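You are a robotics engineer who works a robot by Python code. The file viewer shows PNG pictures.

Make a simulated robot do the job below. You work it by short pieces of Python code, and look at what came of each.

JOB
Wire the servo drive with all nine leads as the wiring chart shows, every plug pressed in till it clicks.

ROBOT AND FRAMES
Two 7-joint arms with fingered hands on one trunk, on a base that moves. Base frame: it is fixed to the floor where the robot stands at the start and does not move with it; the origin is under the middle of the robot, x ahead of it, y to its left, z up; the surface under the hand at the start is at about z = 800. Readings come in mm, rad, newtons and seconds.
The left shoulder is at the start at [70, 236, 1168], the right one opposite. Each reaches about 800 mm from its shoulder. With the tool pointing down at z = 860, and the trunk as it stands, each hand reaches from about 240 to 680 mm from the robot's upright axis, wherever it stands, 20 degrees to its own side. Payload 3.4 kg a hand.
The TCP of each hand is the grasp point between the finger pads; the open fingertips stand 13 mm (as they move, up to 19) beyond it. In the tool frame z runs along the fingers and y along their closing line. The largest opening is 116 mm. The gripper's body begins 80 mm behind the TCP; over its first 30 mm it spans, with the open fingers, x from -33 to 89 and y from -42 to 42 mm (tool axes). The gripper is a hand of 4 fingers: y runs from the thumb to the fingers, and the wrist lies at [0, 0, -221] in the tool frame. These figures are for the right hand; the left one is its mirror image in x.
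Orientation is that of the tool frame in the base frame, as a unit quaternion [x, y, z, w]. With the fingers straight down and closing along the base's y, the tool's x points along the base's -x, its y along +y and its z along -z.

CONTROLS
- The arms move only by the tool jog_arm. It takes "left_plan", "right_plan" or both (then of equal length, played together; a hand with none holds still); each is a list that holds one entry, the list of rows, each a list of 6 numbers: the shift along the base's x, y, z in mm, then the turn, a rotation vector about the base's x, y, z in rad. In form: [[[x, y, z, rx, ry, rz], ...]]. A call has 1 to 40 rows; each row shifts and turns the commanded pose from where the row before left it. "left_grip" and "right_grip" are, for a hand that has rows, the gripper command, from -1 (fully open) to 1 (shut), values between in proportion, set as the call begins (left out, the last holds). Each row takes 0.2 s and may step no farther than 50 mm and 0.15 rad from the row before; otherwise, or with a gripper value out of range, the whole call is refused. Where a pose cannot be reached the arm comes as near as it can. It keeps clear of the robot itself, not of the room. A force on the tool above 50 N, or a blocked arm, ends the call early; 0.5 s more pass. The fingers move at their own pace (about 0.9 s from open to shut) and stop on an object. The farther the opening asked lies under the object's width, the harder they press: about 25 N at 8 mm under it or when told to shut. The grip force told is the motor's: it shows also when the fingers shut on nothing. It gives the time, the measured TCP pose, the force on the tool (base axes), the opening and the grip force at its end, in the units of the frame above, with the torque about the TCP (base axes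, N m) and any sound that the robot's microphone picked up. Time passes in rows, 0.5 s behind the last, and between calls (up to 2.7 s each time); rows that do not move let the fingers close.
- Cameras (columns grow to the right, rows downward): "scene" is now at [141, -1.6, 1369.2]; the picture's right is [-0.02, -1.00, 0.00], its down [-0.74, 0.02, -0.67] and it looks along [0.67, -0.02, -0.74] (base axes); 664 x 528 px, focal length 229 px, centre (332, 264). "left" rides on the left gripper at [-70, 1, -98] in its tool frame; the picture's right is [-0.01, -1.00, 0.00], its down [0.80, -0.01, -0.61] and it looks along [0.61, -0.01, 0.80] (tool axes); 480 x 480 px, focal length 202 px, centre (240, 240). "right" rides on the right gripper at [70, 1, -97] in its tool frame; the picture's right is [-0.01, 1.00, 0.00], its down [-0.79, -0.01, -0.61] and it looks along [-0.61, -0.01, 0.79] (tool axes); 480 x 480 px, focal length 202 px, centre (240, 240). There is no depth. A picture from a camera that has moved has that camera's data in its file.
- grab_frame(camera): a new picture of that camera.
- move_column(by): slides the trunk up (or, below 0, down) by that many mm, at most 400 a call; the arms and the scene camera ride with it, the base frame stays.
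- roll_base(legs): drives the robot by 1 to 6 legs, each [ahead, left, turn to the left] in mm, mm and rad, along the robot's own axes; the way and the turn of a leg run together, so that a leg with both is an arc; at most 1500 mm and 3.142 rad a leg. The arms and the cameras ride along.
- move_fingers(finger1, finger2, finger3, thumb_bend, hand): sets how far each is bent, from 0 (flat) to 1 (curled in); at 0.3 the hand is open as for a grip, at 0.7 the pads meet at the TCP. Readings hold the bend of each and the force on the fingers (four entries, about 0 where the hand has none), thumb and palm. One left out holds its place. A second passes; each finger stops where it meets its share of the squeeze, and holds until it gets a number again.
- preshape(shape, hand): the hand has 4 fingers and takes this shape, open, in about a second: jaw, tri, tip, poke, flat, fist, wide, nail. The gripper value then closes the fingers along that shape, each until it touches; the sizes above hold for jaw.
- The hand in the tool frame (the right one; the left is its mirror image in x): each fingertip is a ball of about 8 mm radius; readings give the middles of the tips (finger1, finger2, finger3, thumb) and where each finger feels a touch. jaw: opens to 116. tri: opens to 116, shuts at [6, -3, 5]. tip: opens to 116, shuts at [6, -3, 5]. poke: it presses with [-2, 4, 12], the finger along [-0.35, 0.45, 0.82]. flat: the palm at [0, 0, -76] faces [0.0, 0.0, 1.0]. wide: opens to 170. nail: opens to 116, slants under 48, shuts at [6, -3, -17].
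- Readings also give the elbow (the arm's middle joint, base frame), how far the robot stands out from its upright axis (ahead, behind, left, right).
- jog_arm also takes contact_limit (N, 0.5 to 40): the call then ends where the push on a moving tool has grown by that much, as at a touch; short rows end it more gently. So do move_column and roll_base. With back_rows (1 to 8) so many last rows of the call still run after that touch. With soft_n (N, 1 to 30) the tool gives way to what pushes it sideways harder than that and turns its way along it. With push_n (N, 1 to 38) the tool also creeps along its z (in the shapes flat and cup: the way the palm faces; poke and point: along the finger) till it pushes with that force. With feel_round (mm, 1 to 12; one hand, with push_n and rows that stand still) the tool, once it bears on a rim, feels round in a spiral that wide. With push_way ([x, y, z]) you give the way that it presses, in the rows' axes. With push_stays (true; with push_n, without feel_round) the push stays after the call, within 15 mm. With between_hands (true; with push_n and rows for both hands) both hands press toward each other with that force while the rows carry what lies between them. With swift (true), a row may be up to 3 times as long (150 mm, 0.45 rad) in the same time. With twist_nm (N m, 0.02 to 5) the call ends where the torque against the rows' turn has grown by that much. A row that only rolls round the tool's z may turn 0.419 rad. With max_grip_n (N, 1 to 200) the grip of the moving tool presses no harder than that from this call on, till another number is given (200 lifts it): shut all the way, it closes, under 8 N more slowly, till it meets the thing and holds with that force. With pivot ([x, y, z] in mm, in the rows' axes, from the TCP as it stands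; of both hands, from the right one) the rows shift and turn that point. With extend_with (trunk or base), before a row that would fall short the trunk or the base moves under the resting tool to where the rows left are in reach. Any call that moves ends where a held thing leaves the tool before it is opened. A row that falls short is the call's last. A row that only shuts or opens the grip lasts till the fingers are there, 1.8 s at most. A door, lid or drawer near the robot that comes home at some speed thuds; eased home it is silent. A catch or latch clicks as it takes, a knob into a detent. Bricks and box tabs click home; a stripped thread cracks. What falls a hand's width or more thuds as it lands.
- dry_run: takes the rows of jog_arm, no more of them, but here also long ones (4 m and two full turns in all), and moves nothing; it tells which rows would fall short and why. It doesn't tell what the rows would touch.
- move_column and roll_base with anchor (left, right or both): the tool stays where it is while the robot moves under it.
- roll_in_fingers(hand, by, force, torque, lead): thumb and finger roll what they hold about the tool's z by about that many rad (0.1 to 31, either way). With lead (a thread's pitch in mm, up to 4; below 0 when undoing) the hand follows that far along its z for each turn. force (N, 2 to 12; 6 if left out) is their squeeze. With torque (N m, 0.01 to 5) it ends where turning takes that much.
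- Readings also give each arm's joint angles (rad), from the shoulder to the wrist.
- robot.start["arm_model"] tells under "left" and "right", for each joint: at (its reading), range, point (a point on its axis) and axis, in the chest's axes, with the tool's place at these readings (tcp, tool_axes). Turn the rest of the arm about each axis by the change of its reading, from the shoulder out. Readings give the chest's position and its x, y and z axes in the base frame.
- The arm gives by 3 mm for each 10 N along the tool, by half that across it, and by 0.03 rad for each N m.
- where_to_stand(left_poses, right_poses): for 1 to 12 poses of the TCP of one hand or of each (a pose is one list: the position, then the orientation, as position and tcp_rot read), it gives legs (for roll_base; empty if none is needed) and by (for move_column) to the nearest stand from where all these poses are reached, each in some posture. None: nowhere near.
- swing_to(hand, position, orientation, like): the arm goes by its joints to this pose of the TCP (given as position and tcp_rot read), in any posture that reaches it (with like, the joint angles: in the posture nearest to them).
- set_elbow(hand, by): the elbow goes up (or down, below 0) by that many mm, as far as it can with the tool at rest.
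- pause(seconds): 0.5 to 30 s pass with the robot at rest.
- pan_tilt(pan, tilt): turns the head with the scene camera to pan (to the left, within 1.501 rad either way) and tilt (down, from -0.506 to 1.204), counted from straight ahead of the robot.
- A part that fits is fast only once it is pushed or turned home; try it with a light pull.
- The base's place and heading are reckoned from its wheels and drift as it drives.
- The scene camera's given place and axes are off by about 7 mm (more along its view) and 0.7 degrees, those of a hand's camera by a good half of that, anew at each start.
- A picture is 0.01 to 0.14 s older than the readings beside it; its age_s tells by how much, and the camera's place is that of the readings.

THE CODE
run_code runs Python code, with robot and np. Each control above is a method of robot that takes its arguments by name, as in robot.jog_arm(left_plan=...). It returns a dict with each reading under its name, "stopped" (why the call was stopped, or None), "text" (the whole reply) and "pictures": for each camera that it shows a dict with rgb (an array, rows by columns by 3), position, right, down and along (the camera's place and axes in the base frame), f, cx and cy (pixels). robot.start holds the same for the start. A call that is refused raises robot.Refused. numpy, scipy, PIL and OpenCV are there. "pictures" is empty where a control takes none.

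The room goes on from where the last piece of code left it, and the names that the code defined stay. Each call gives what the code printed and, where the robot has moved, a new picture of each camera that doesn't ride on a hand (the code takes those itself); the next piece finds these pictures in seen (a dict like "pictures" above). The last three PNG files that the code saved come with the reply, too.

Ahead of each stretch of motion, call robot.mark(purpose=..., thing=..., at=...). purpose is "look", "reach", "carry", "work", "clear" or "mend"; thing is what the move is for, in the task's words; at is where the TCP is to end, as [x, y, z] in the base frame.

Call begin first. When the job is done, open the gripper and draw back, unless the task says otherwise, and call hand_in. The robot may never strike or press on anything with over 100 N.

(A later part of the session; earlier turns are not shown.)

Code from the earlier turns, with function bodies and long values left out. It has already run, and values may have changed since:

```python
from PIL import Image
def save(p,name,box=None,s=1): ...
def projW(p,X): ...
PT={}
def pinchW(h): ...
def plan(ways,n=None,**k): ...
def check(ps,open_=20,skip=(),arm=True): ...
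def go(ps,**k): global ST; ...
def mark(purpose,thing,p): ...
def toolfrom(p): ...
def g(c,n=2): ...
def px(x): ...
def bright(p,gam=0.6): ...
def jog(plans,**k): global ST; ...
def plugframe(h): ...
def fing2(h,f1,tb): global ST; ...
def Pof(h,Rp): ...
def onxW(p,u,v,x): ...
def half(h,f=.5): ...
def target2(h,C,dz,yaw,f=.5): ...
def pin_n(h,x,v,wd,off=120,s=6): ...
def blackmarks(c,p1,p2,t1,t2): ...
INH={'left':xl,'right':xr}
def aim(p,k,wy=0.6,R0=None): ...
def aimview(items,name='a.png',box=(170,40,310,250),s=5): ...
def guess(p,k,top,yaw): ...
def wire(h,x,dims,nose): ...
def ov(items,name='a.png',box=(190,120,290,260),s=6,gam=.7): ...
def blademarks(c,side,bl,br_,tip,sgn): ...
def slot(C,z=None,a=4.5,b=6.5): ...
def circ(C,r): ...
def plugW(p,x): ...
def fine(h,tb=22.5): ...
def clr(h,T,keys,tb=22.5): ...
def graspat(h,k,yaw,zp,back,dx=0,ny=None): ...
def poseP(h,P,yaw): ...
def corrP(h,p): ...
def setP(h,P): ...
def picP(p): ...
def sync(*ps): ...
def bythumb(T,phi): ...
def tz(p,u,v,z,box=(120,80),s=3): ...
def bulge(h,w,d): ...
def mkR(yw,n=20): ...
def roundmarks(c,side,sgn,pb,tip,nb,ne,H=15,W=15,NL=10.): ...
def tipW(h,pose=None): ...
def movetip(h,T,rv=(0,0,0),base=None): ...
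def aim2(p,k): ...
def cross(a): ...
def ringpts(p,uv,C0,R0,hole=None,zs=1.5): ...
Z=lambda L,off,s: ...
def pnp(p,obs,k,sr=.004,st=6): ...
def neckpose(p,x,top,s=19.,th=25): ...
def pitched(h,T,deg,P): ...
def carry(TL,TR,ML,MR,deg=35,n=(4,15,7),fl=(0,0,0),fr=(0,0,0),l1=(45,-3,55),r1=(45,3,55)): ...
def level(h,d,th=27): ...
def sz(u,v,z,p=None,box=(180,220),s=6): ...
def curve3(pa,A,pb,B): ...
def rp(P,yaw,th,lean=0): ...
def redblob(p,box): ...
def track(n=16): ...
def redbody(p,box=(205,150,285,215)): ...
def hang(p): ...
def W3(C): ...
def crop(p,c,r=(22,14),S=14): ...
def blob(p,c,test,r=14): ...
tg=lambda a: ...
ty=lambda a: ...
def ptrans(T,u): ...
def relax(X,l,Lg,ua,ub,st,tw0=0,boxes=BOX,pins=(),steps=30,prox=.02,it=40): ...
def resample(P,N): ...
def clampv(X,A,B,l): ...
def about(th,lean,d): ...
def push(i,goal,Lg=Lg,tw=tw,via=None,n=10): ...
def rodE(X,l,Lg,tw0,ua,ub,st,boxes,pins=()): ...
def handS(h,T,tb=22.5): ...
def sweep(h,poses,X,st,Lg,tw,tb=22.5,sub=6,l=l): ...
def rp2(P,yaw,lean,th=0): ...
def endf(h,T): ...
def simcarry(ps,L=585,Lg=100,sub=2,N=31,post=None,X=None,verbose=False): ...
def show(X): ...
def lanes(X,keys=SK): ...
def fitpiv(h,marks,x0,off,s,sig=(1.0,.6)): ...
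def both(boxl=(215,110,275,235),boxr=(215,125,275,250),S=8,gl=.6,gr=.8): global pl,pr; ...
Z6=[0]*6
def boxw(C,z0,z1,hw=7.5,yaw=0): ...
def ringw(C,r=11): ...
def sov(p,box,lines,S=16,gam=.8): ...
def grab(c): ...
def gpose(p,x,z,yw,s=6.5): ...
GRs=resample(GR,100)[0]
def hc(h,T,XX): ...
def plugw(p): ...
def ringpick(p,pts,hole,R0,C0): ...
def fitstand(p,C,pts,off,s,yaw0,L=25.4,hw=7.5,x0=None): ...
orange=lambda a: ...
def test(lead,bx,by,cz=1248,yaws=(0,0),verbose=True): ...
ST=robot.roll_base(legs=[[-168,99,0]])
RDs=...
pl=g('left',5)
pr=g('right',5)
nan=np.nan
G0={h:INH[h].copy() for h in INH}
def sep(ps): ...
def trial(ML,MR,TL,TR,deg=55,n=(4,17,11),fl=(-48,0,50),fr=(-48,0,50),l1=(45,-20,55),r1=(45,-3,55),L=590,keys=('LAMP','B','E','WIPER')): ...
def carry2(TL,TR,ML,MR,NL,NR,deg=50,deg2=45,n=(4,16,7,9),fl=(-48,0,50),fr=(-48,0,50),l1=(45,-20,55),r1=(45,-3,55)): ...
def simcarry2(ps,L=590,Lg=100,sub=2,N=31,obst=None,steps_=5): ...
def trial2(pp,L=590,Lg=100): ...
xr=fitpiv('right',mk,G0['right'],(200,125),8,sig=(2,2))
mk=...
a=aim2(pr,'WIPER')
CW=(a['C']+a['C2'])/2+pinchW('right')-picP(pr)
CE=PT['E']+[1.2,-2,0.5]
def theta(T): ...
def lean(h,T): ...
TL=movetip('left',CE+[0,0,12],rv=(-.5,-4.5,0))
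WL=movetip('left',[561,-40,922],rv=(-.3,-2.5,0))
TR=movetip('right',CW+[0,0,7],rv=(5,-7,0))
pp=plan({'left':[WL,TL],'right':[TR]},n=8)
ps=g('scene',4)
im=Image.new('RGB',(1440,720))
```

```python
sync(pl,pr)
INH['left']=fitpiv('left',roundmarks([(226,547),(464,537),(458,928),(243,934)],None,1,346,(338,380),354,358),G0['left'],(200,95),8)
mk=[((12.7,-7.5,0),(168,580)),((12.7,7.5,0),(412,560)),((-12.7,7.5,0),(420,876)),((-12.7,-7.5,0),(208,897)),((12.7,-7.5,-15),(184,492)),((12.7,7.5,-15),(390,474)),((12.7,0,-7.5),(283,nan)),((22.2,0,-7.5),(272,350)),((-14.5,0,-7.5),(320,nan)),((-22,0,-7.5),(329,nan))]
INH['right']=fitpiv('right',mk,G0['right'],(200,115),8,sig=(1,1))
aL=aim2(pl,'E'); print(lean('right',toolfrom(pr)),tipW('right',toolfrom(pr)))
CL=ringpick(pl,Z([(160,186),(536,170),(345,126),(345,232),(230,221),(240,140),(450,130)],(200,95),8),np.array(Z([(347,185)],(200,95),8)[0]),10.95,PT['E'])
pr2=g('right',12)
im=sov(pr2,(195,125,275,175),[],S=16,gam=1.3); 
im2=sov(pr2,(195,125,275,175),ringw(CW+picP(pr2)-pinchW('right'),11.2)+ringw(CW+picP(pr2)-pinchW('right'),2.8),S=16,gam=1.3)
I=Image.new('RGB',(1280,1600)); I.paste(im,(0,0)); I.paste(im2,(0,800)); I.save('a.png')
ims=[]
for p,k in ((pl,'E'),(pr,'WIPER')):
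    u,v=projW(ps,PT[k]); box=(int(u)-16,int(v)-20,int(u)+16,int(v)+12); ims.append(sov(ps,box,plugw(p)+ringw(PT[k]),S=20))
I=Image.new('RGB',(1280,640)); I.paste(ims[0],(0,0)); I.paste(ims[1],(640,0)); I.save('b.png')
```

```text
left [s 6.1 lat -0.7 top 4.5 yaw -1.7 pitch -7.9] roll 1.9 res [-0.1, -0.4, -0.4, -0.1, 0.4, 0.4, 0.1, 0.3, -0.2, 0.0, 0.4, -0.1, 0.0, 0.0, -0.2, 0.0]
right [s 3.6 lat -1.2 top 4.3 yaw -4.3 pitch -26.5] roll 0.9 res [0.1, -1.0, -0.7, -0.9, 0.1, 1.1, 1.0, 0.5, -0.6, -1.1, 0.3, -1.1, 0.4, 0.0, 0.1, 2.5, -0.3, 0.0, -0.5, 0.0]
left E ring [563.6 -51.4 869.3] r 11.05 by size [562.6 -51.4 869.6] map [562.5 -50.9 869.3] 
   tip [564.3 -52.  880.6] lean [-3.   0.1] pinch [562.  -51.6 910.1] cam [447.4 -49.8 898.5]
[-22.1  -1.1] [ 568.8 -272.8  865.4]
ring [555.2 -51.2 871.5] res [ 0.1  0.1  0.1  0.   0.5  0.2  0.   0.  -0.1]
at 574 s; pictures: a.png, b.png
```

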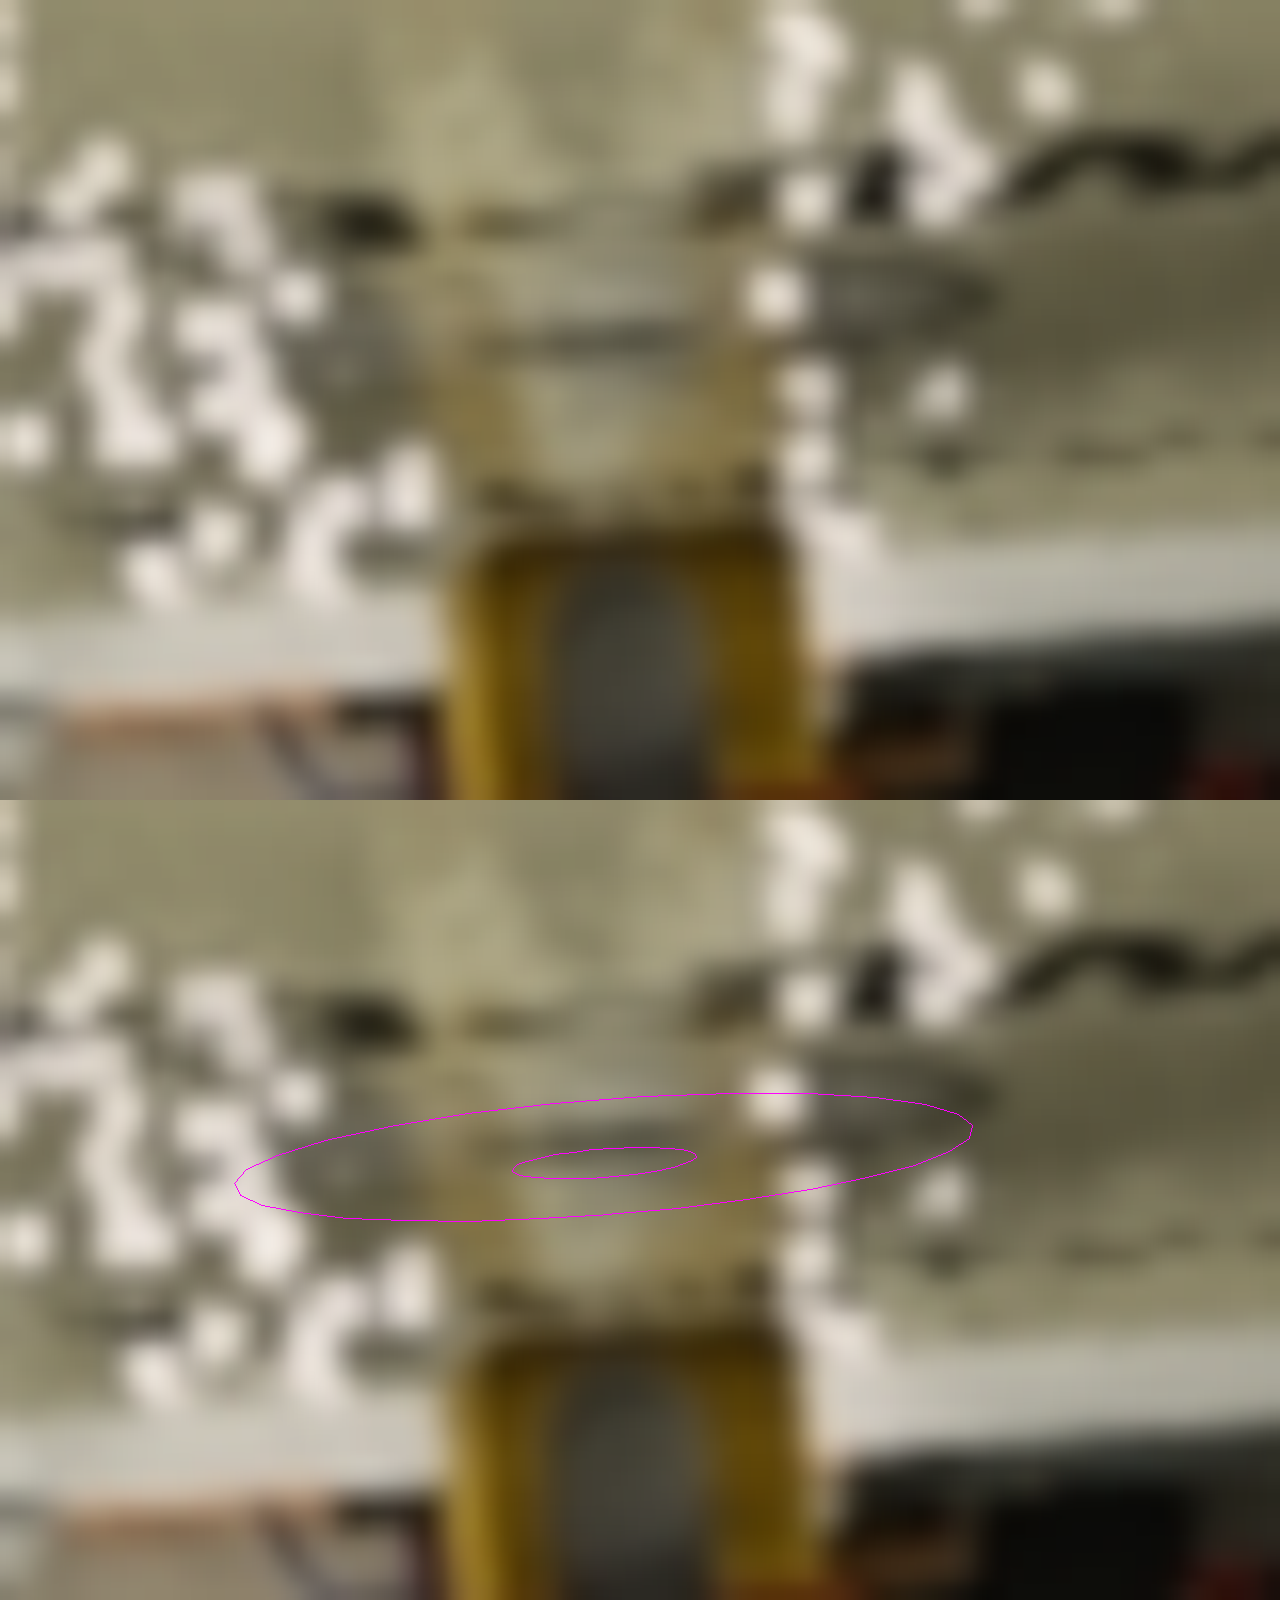

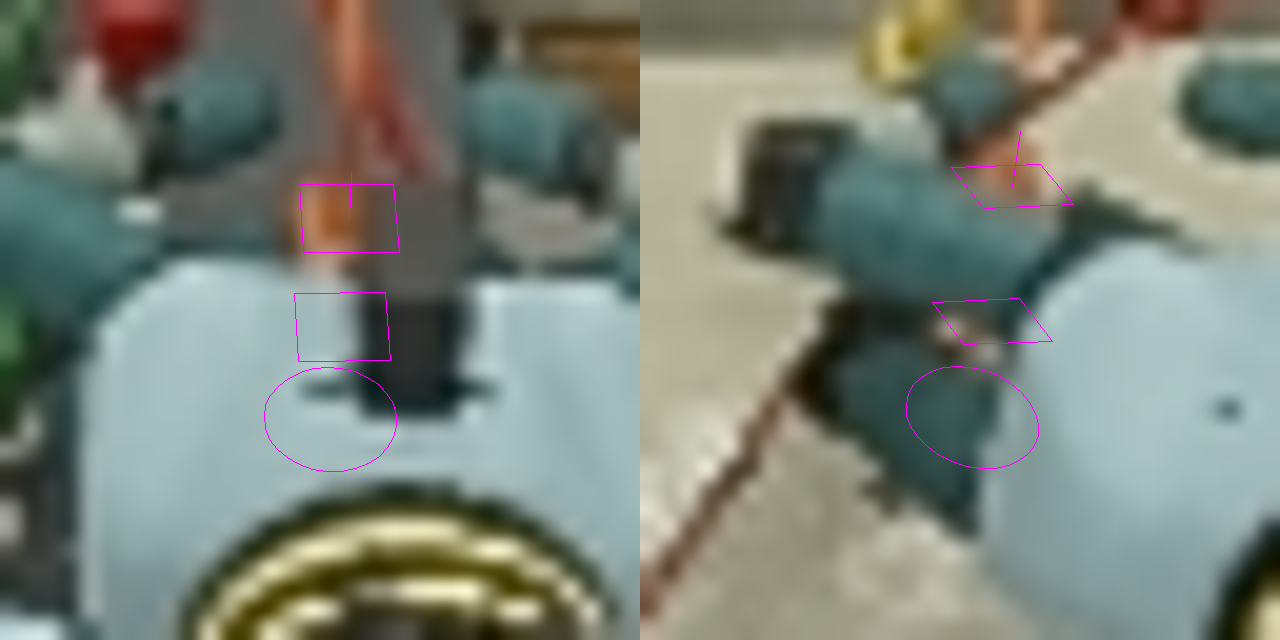

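```python
mark('work','orange plugs into E and WIPER',pinchW('left')+[-1,.5,-15])
jog({'left':[[-.6,.3,-5],[-.3,.2,-4.3]]+[[0,0,-.9]]*5+[Z6]*2,'right':[[-1.6,.4,-2.3],[-.8,.2,-2]]+[[0,0,-.75]]*5+[Z6]*2},contact_limit=2.2); print(ST['stopped'])
both(boxl=(200,95,280,225),boxr=(200,115,280,245),S=8,gl=.7,gr=.9)
```

```text
left pinch [560.4 -51.9 898.1] F [-0.9 -0.4  0.7] mean [0. 0. 0.] M [-0.02, -0.01, 0.02] fing 8.1 8.1
right pinch [ 572.7 -269.5  887.4] F [ 0.9 -0.1  1.5] mean [0. 0. 0.] M [0.03, -0.0, -0.01] fing 5.2 5.3
  > stopped in row 7 (right hand): the force on the tool changed by as much as was asked; the commanded pose now lies on the row's line, as far along as the tool got
stopped in row 7 (right hand): the force on the tool changed by as much as was asked; the commanded pose now lies on the row's line, as far along as the tool got
left pinch [560.6 -51.1 899. ] tip [562.9 -51.5 869.5]
right pinch [ 572.  -270.6  887.6] tip [ 566.4 -271.9  859.8]
at 576 s; pictures: scene, a.png
```

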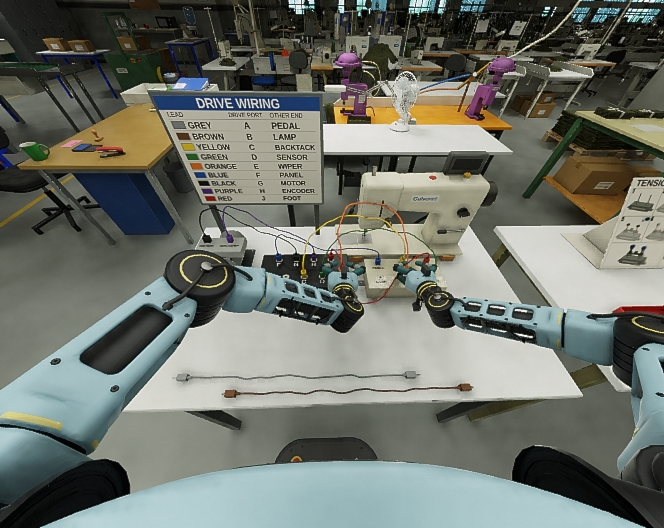

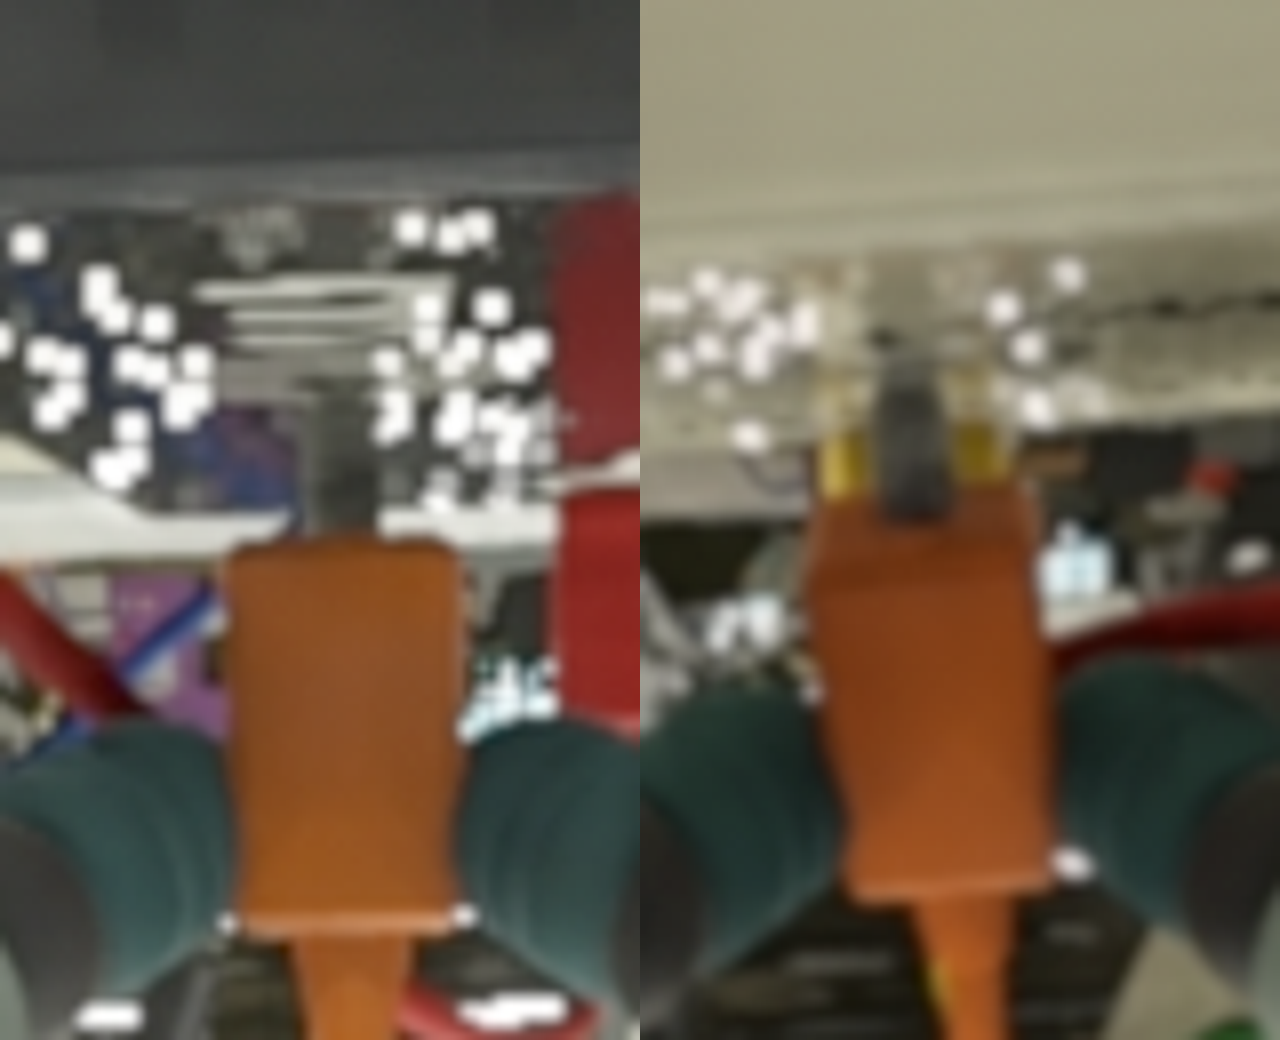

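```python
pr3=g('right',16); pl3=g('left',12)
def ctr(im):
    a=np.asarray(im).astype(float); lo,hi=np.percentile(a,1),np.percentile(a,93); return Image.fromarray(np.clip((a-lo)/(hi-lo)*255,0,255).astype(np.uint8))
I=Image.new('RGB',(1400,1200))
I.paste(ctr(sov(pr2,(214,142,256,178),[],S=16,gam=1)),(0,0)); I.paste(ctr(sov(pr3,(214,142,256,178),[],S=16,gam=1)),(700,0))
I.paste(ctr(sov(pl3,(222,126,264,162),[],S=16,gam=.8)),(0,600))
I.paste(sov(pr3,(214,142,256,178),ringw(CW+picP(pr3)-pinchW('right')*0-picP(pr3),11.2)+ringw(CW,2.8),S=16,gam=1),(700,600)); I.save('a.png')
print(picP(pr2),picP(pr3),CW)
save(pr3,'b.png',box=(0,100,480,260),s=3)
```

```text
[ 574.4 -271.5  893.2] [ 572.  -270.6  887.6] [ 567.2 -272.4  859.8]
at 576 s; pictures: a.png, b.png
```

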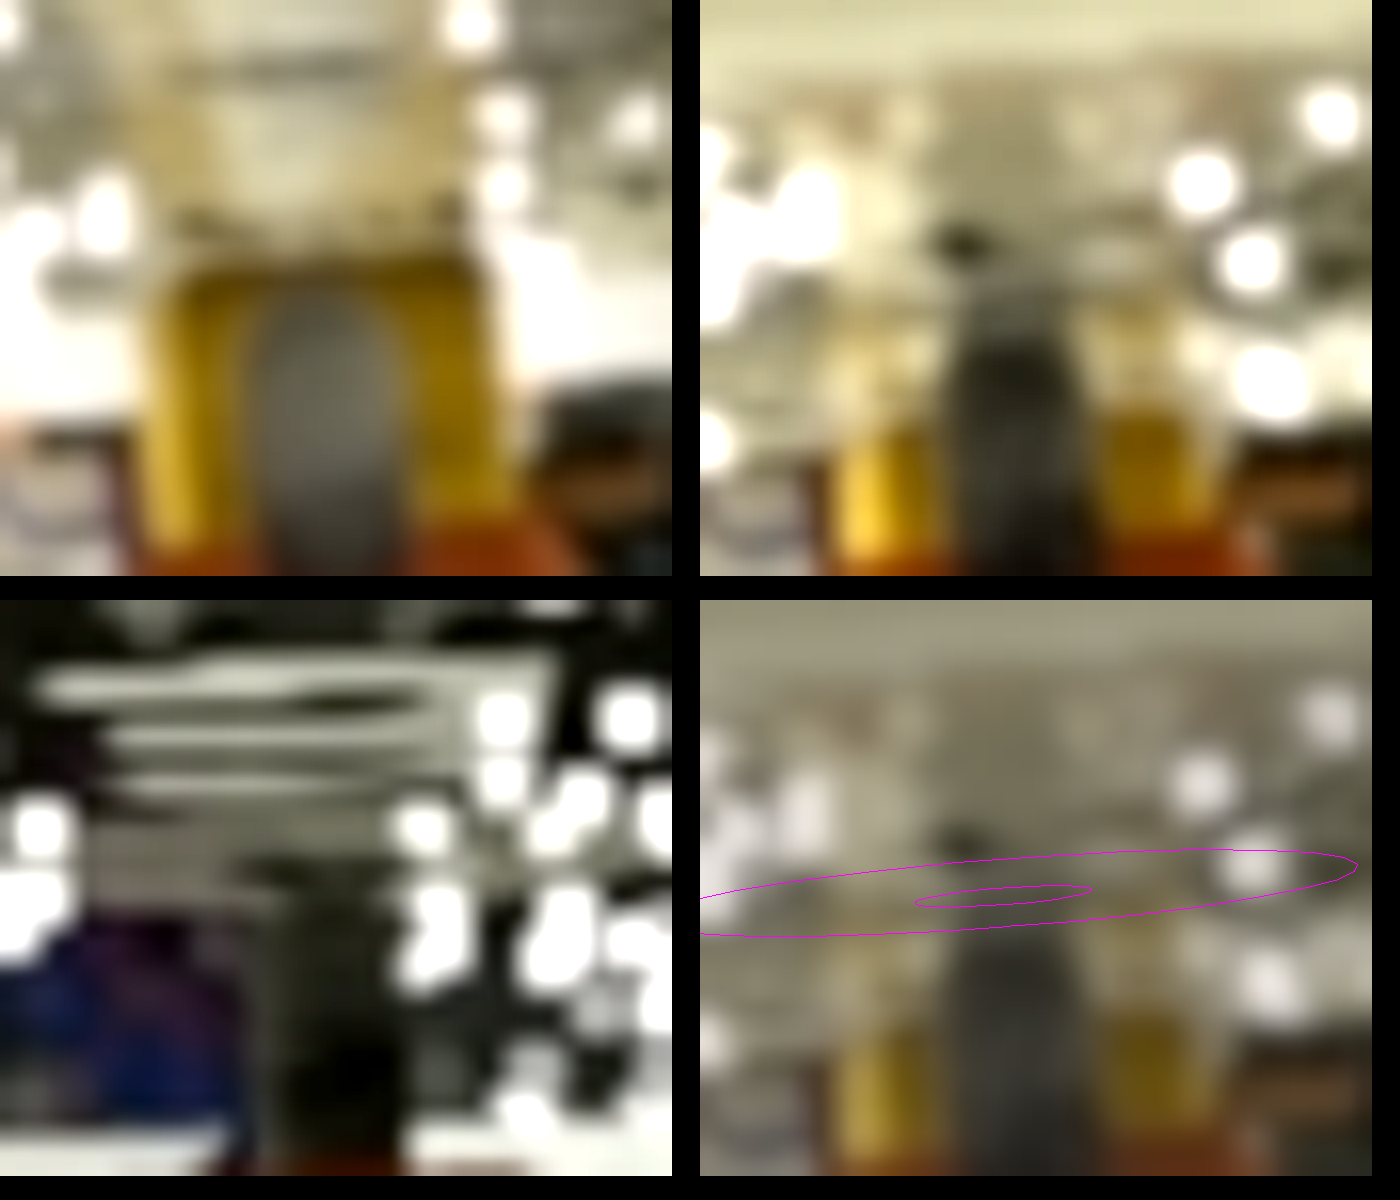

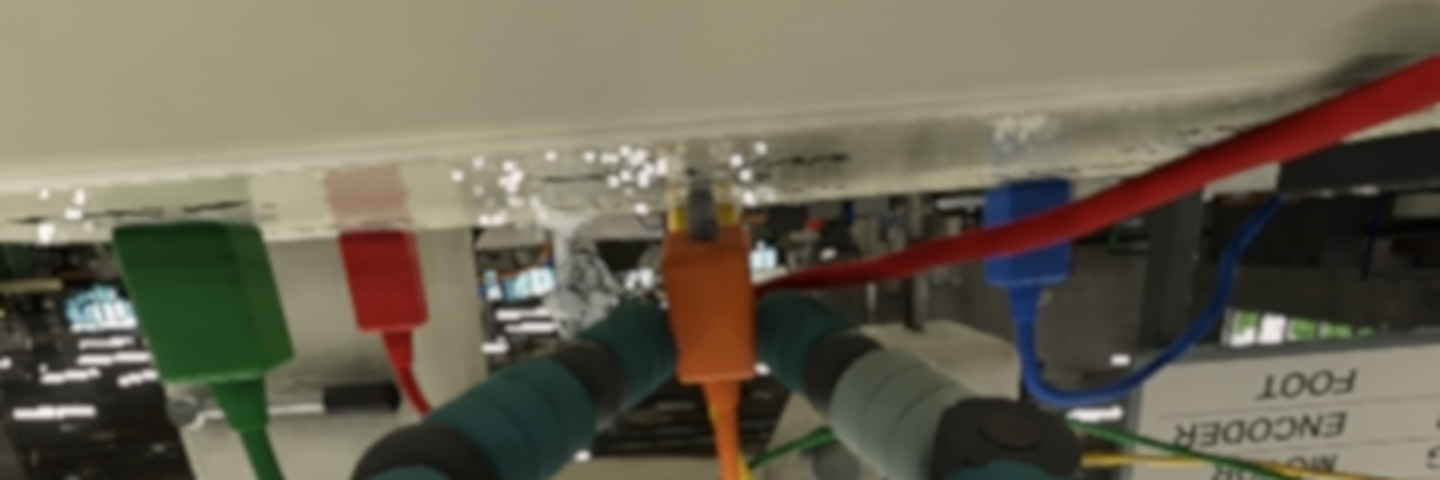

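```python
jog({'right':[[-1.5,0,.2],[-2,0,.15],[-2,0,0],[-2,0,-.05],[-1.7,0,-.15],Z6,Z6],'left':[[-.2,.1,-.6],[-.1,0,-.6],[0,0,-.6],[0,0,-.6],[0,0,-.5],Z6,Z6]})
both(boxl=(200,95,280,225),boxr=(200,115,280,245),S=8,gl=.7,gr=.9)
```

```text
right pinch [ 562.2 -270.   888.2] F [-0.3  0.4  0.3] mean [ 0.2 -0.2 -0.2] M [0.03, -0.04, 0.02] fing 5.2 5.1
left pinch [560.4 -51.2 896.5] F [-0.1  0.3  4.2] mean [-0.1  0.2  2.7] M [0.01, 0.0, 0.02] fing 8.2 8.2
left pinch [560.7 -51.4 897.1] tip [563.  -51.8 867.6]
right pinch [ 562.1 -269.2  888.3] tip [ 556.5 -270.5  860.5]
at 577 s; pictures: scene, a.png
```

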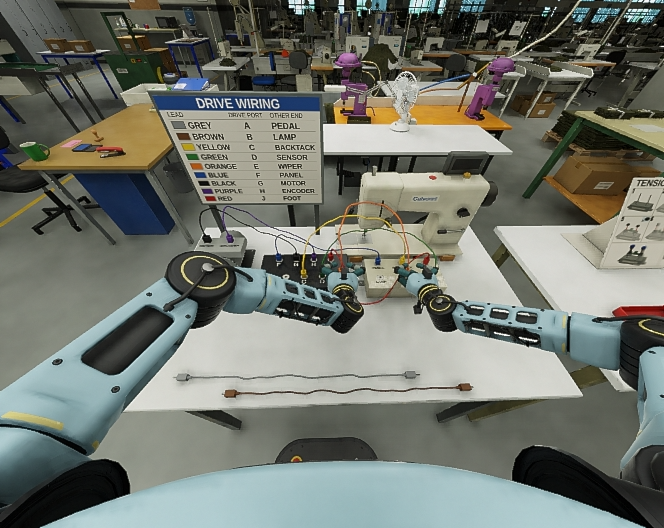

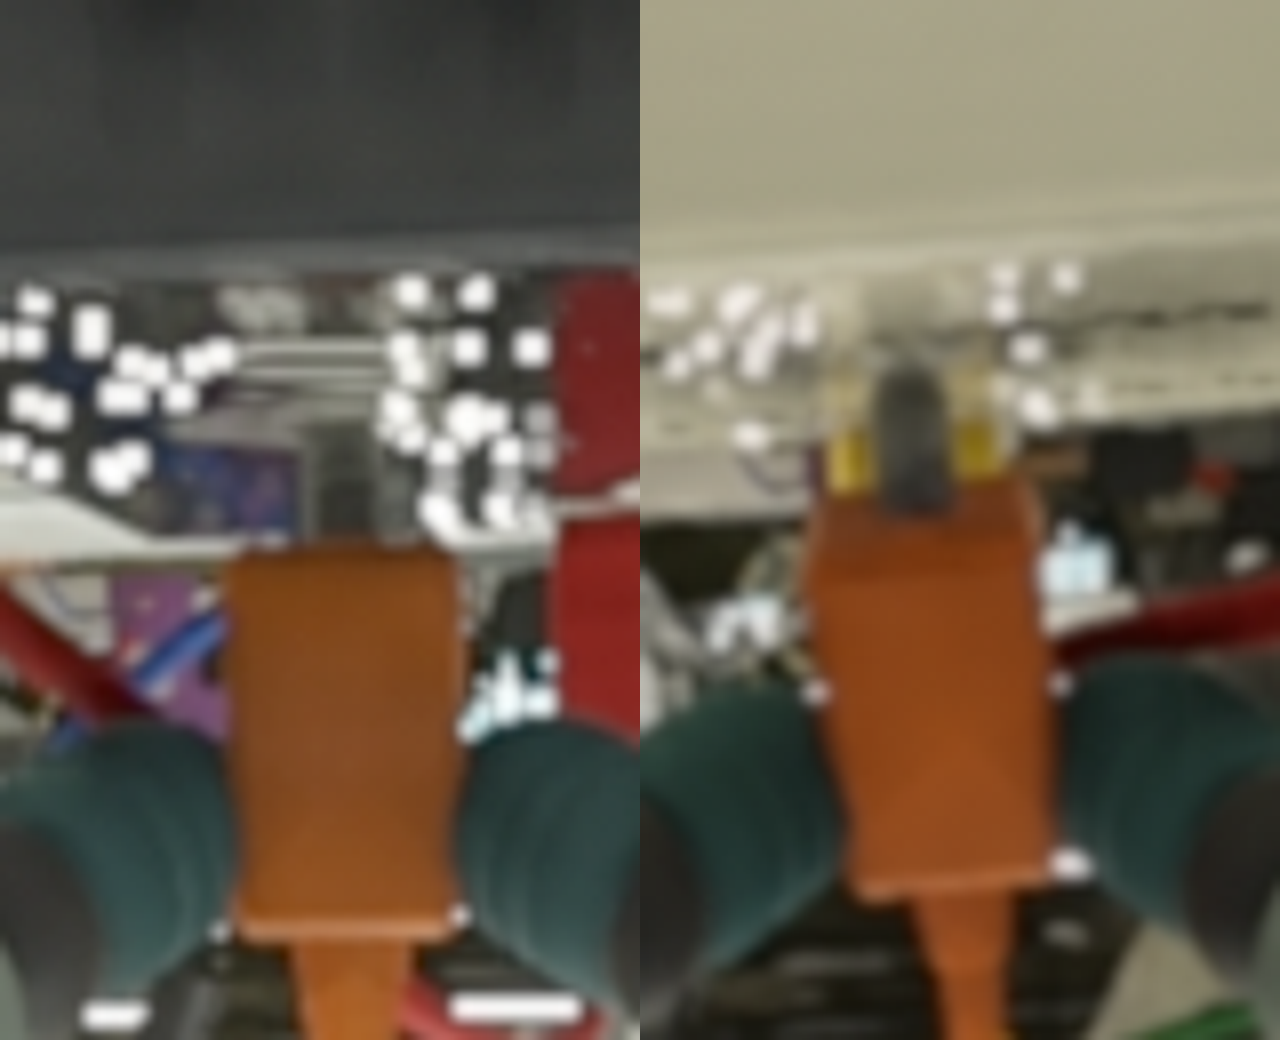

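```python
mark('mend','orange plug into WIPER',pinchW('right')+[14.5,0,0])
jog({'right':[[4,0,1.2],[5.5,-.1,.1],[5,-.1,-.3]]+[[0,0,-.4]]*7},contact_limit=1.8); print(ST['stopped'])
both(boxl=(200,95,280,225),boxr=(200,115,280,245),S=8,gl=.7,gr=.9)
```

```text
right pinch [ 577.  -270.4  887.3] F [ 0.3 -0.2  1.4] mean [0. 0. 0.] M [0.03, 0.02, 0.02] fing 5.2 5.4
None
left pinch [560.6 -51.4 897.1] tip [562.9 -51.8 867.5]
right pinch [ 575.7 -270.4  887.9] tip [ 570.1 -271.7  860. ]
at 580 s; pictures: scene, a.png
```

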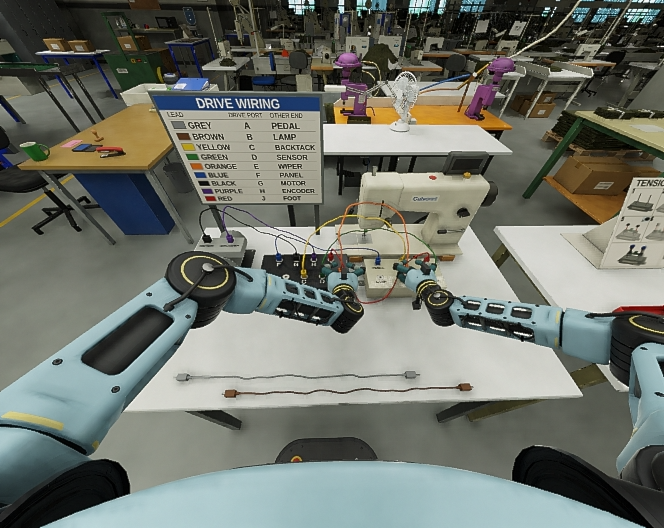

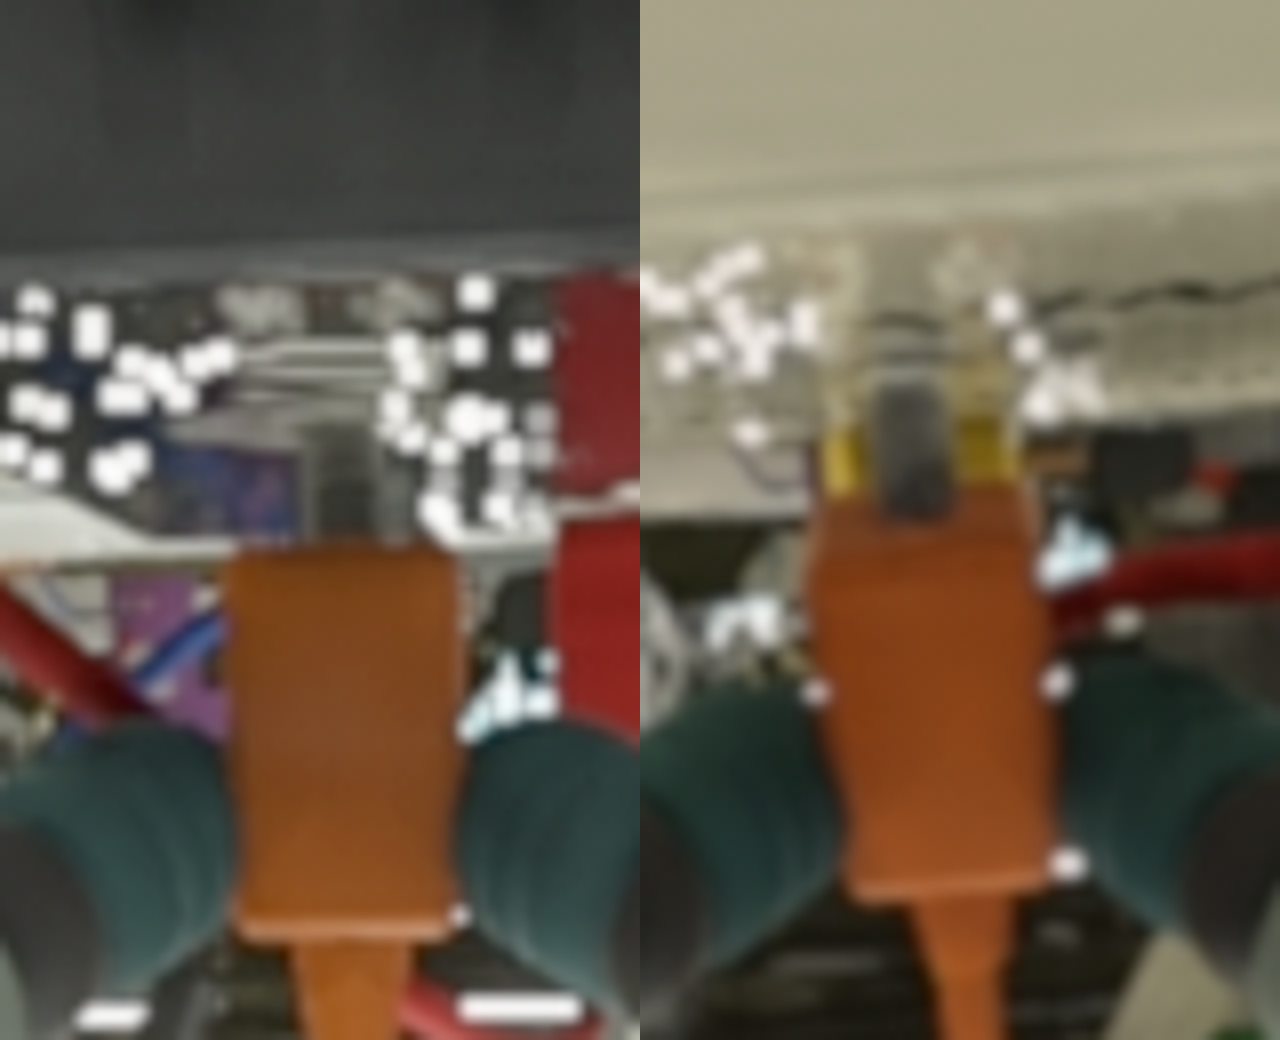

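```python
pr4=g('right',20)
I=Image.new('RGB',(1400,1180))
box=(206,146,262,172)
for i,p in enumerate((pr3,pr4)): I.paste(ctr(sov(p,box,[],S=22,gam=1)),(0,i*590))
I.save('a.png')
I=Image.new('RGB',(1440,960)); 
for i,p in enumerate((pr3,pr4)): I.paste(Image.fromarray(p['rgb']).crop((0,100,480,260)).resize((1440,480),Image.BICUBIC),(0,480*i))
I.save('b.png')
```

```text
at 580 s; pictures: a.png, b.png
```

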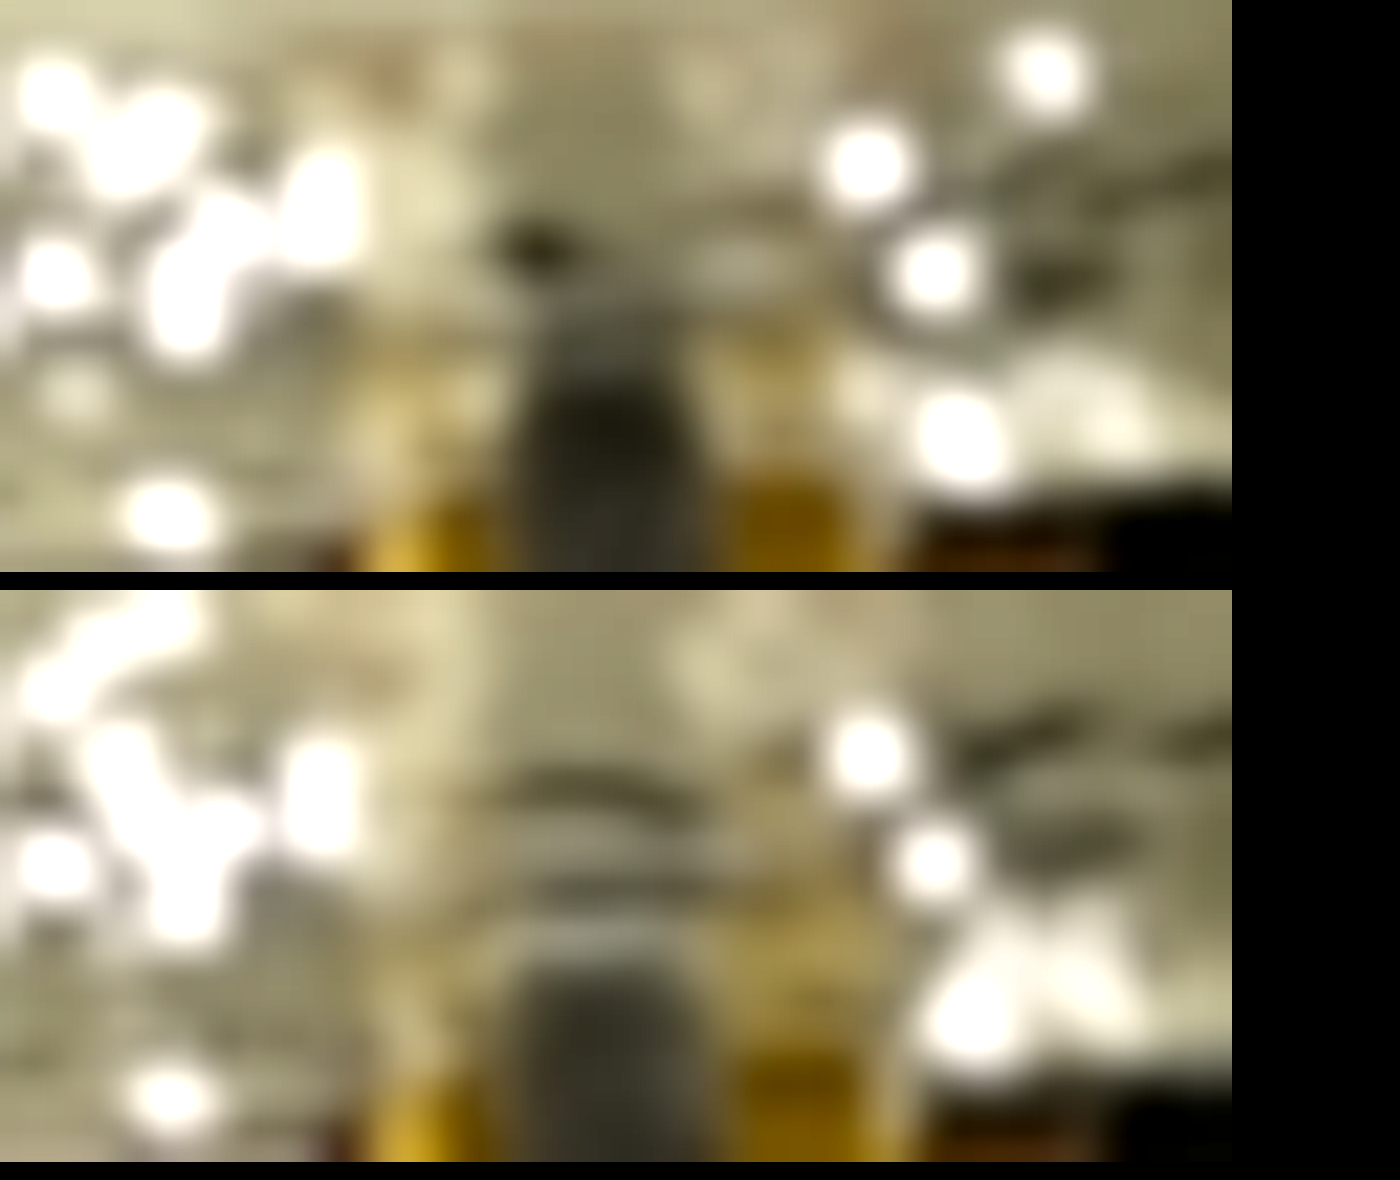

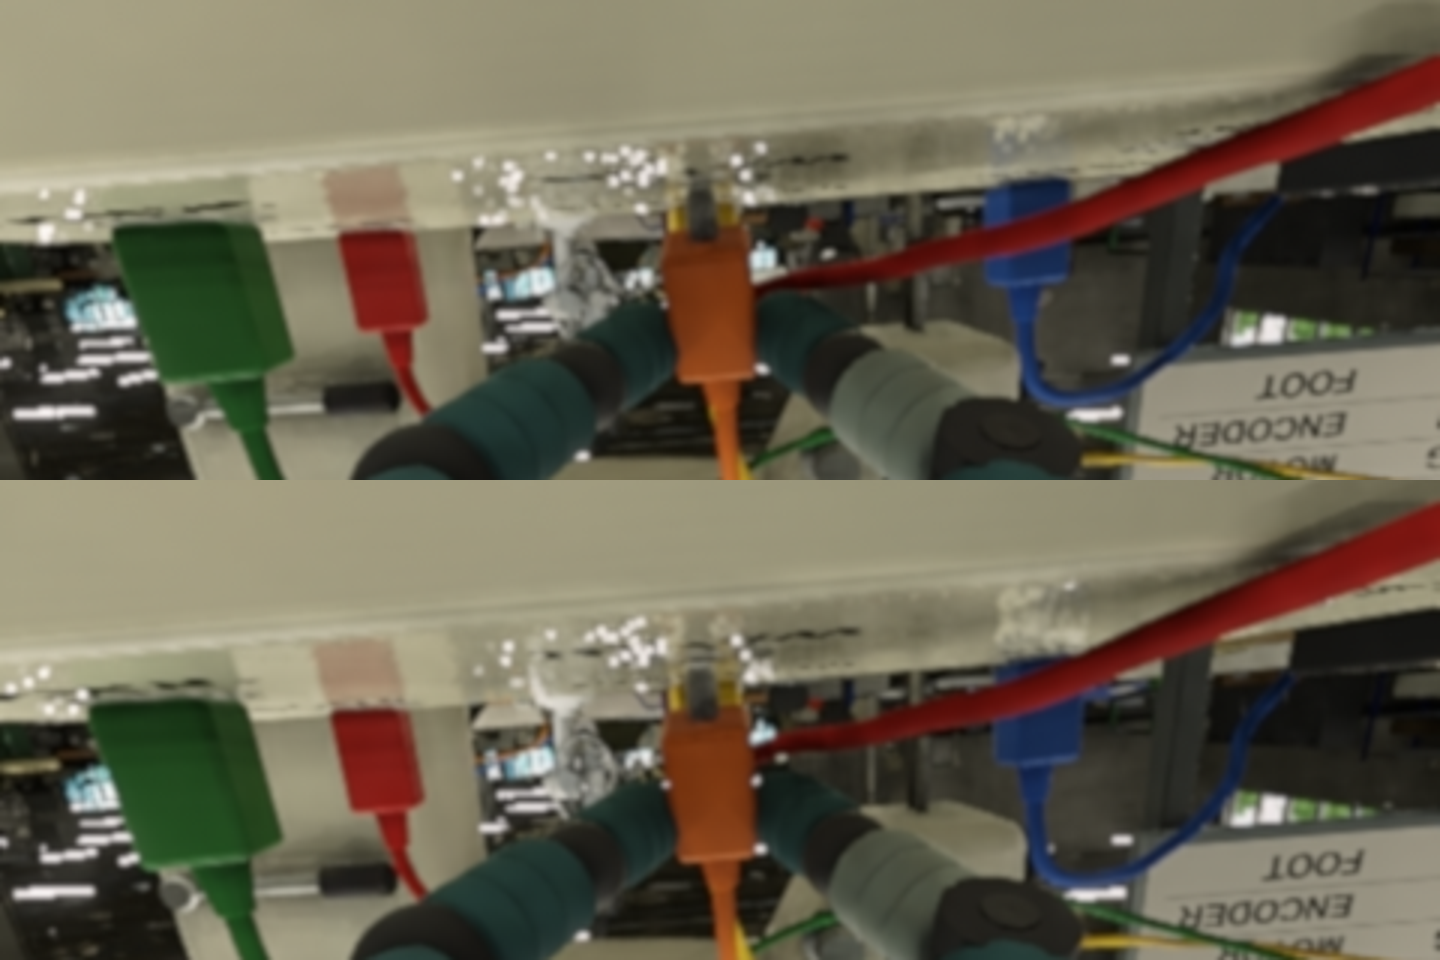

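```python
rows=[[-.8,0,-.35],[-1.2,0,-.25]]+[[-1.3,0,-.1]]*5
jog({'right':rows+[Z6]*2,'left':[[0,0,-.36]]*7+[Z6]*2})
both(boxl=(200,95,280,225),boxr=(200,115,280,245),S=8,gl=.7,gr=.9)
```

```text
right pinch [ 568.3 -271.2  884.8] F [0.3 0.1 3.8] mean [0.4 0.1 4.2] M [0.02, -0.01, -0.01] fing 5.5 5.1
left pinch [559.5 -51.5 895. ] F [-0.2  0.4  4.9] mean [-0.2 -0.2  4.9] M [-0.02, 0.01, 0.01] fing 8.6 8.4
left pinch [560.2 -52.2 896.8] tip [562.5 -52.6 867.3]
right pinch [ 566.8 -271.9  885.6] tip [ 561.2 -273.1  857.7]
at 582 s; pictures: scene, a.png
```

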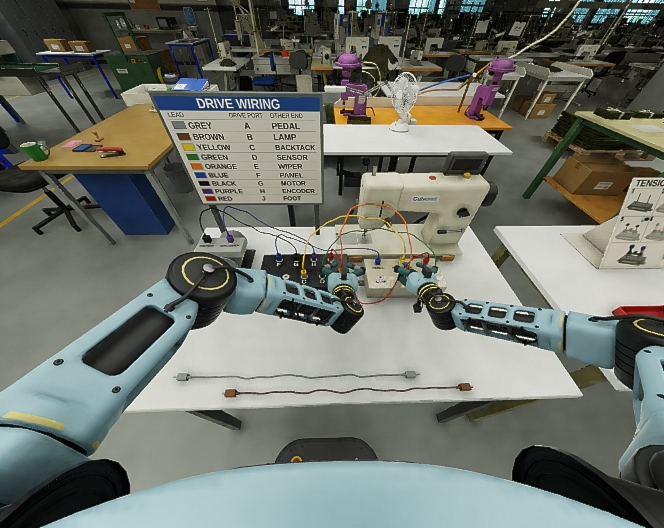

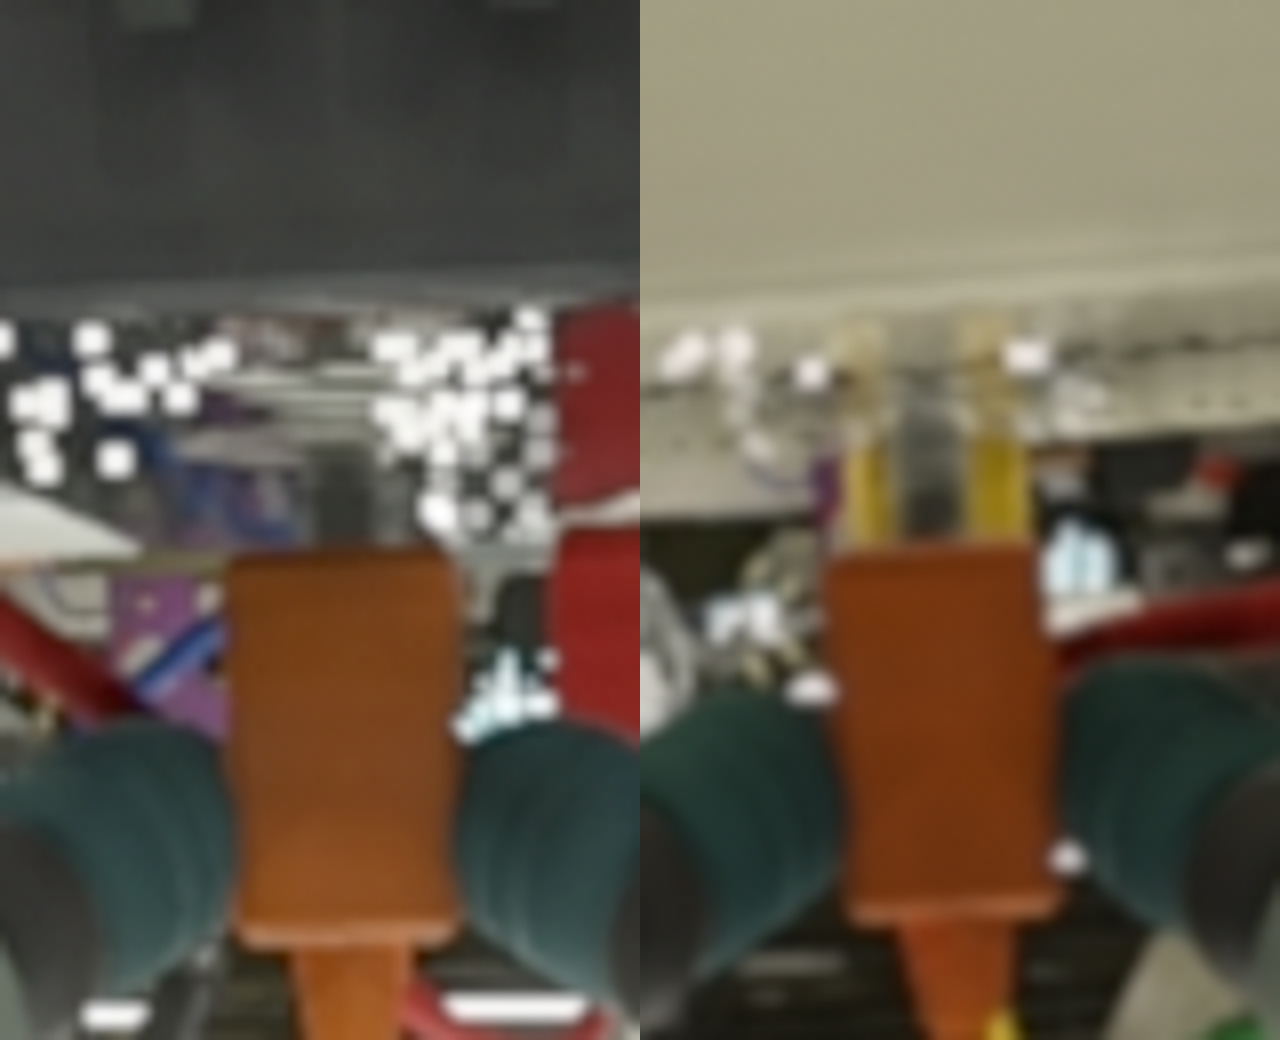

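```python
sync(pl,pr)
pr5=g('right',20)
x0=INH['right'].copy()
INH['right']=fitpiv('right',roundmarks([(186,556),(402,544),(420,906),(208,918)],None,1,292,(286,nan),318,326),x0,(200,115),8,sig=(2,1))
print(lean('right',toolfrom(pr)),tipW('right',toolfrom(pr)),picP(pr))
I=Image.new('RGB',(1440,1480))
I.paste(Image.fromarray(pr5['rgb']).crop((0,140,480,280)).resize((1440,420),Image.BICUBIC),(0,0))
I.paste(ctr(sov(pr5,(206,150,266,192),[],S=24,gam=1)),(0,440)); I.save('a.png')
ps=g('scene',8); ims=[]
for p,k in ((pl,'E'),(pr,'WIPER')):
    u,v=projW(ps,PT[k]); box=(int(u)-16,int(v)-20,int(u)+16,int(v)+12); ims.append(sov(ps,box,plugw(p)+ringw(PT[k]),S=20)); ims.append(sov(ps,box,[],S=20))
I=Image.new('RGB',(1280,1280))
for i,m in enumerate(ims): I.paste(m,((i//2)*640,(i%2)*640))
I.save('b.png')
```

```text
right [s 3.6 lat -1.2 top 1.8 yaw -2.8 pitch -7.2] roll 1.1 res [-0.7, -0.1, 0.3, -0.3, -0.1, 0.3, 0.4, 0.1, 0.2, 0.0, 0.0, 0.0, 0.0, 0.0, -0.3, 0.0]
[-2.8  0.9] [ 571.6 -272.2  858.8] [ 566.8 -271.9  885.6]
at 582 s; pictures: a.png, b.png
```

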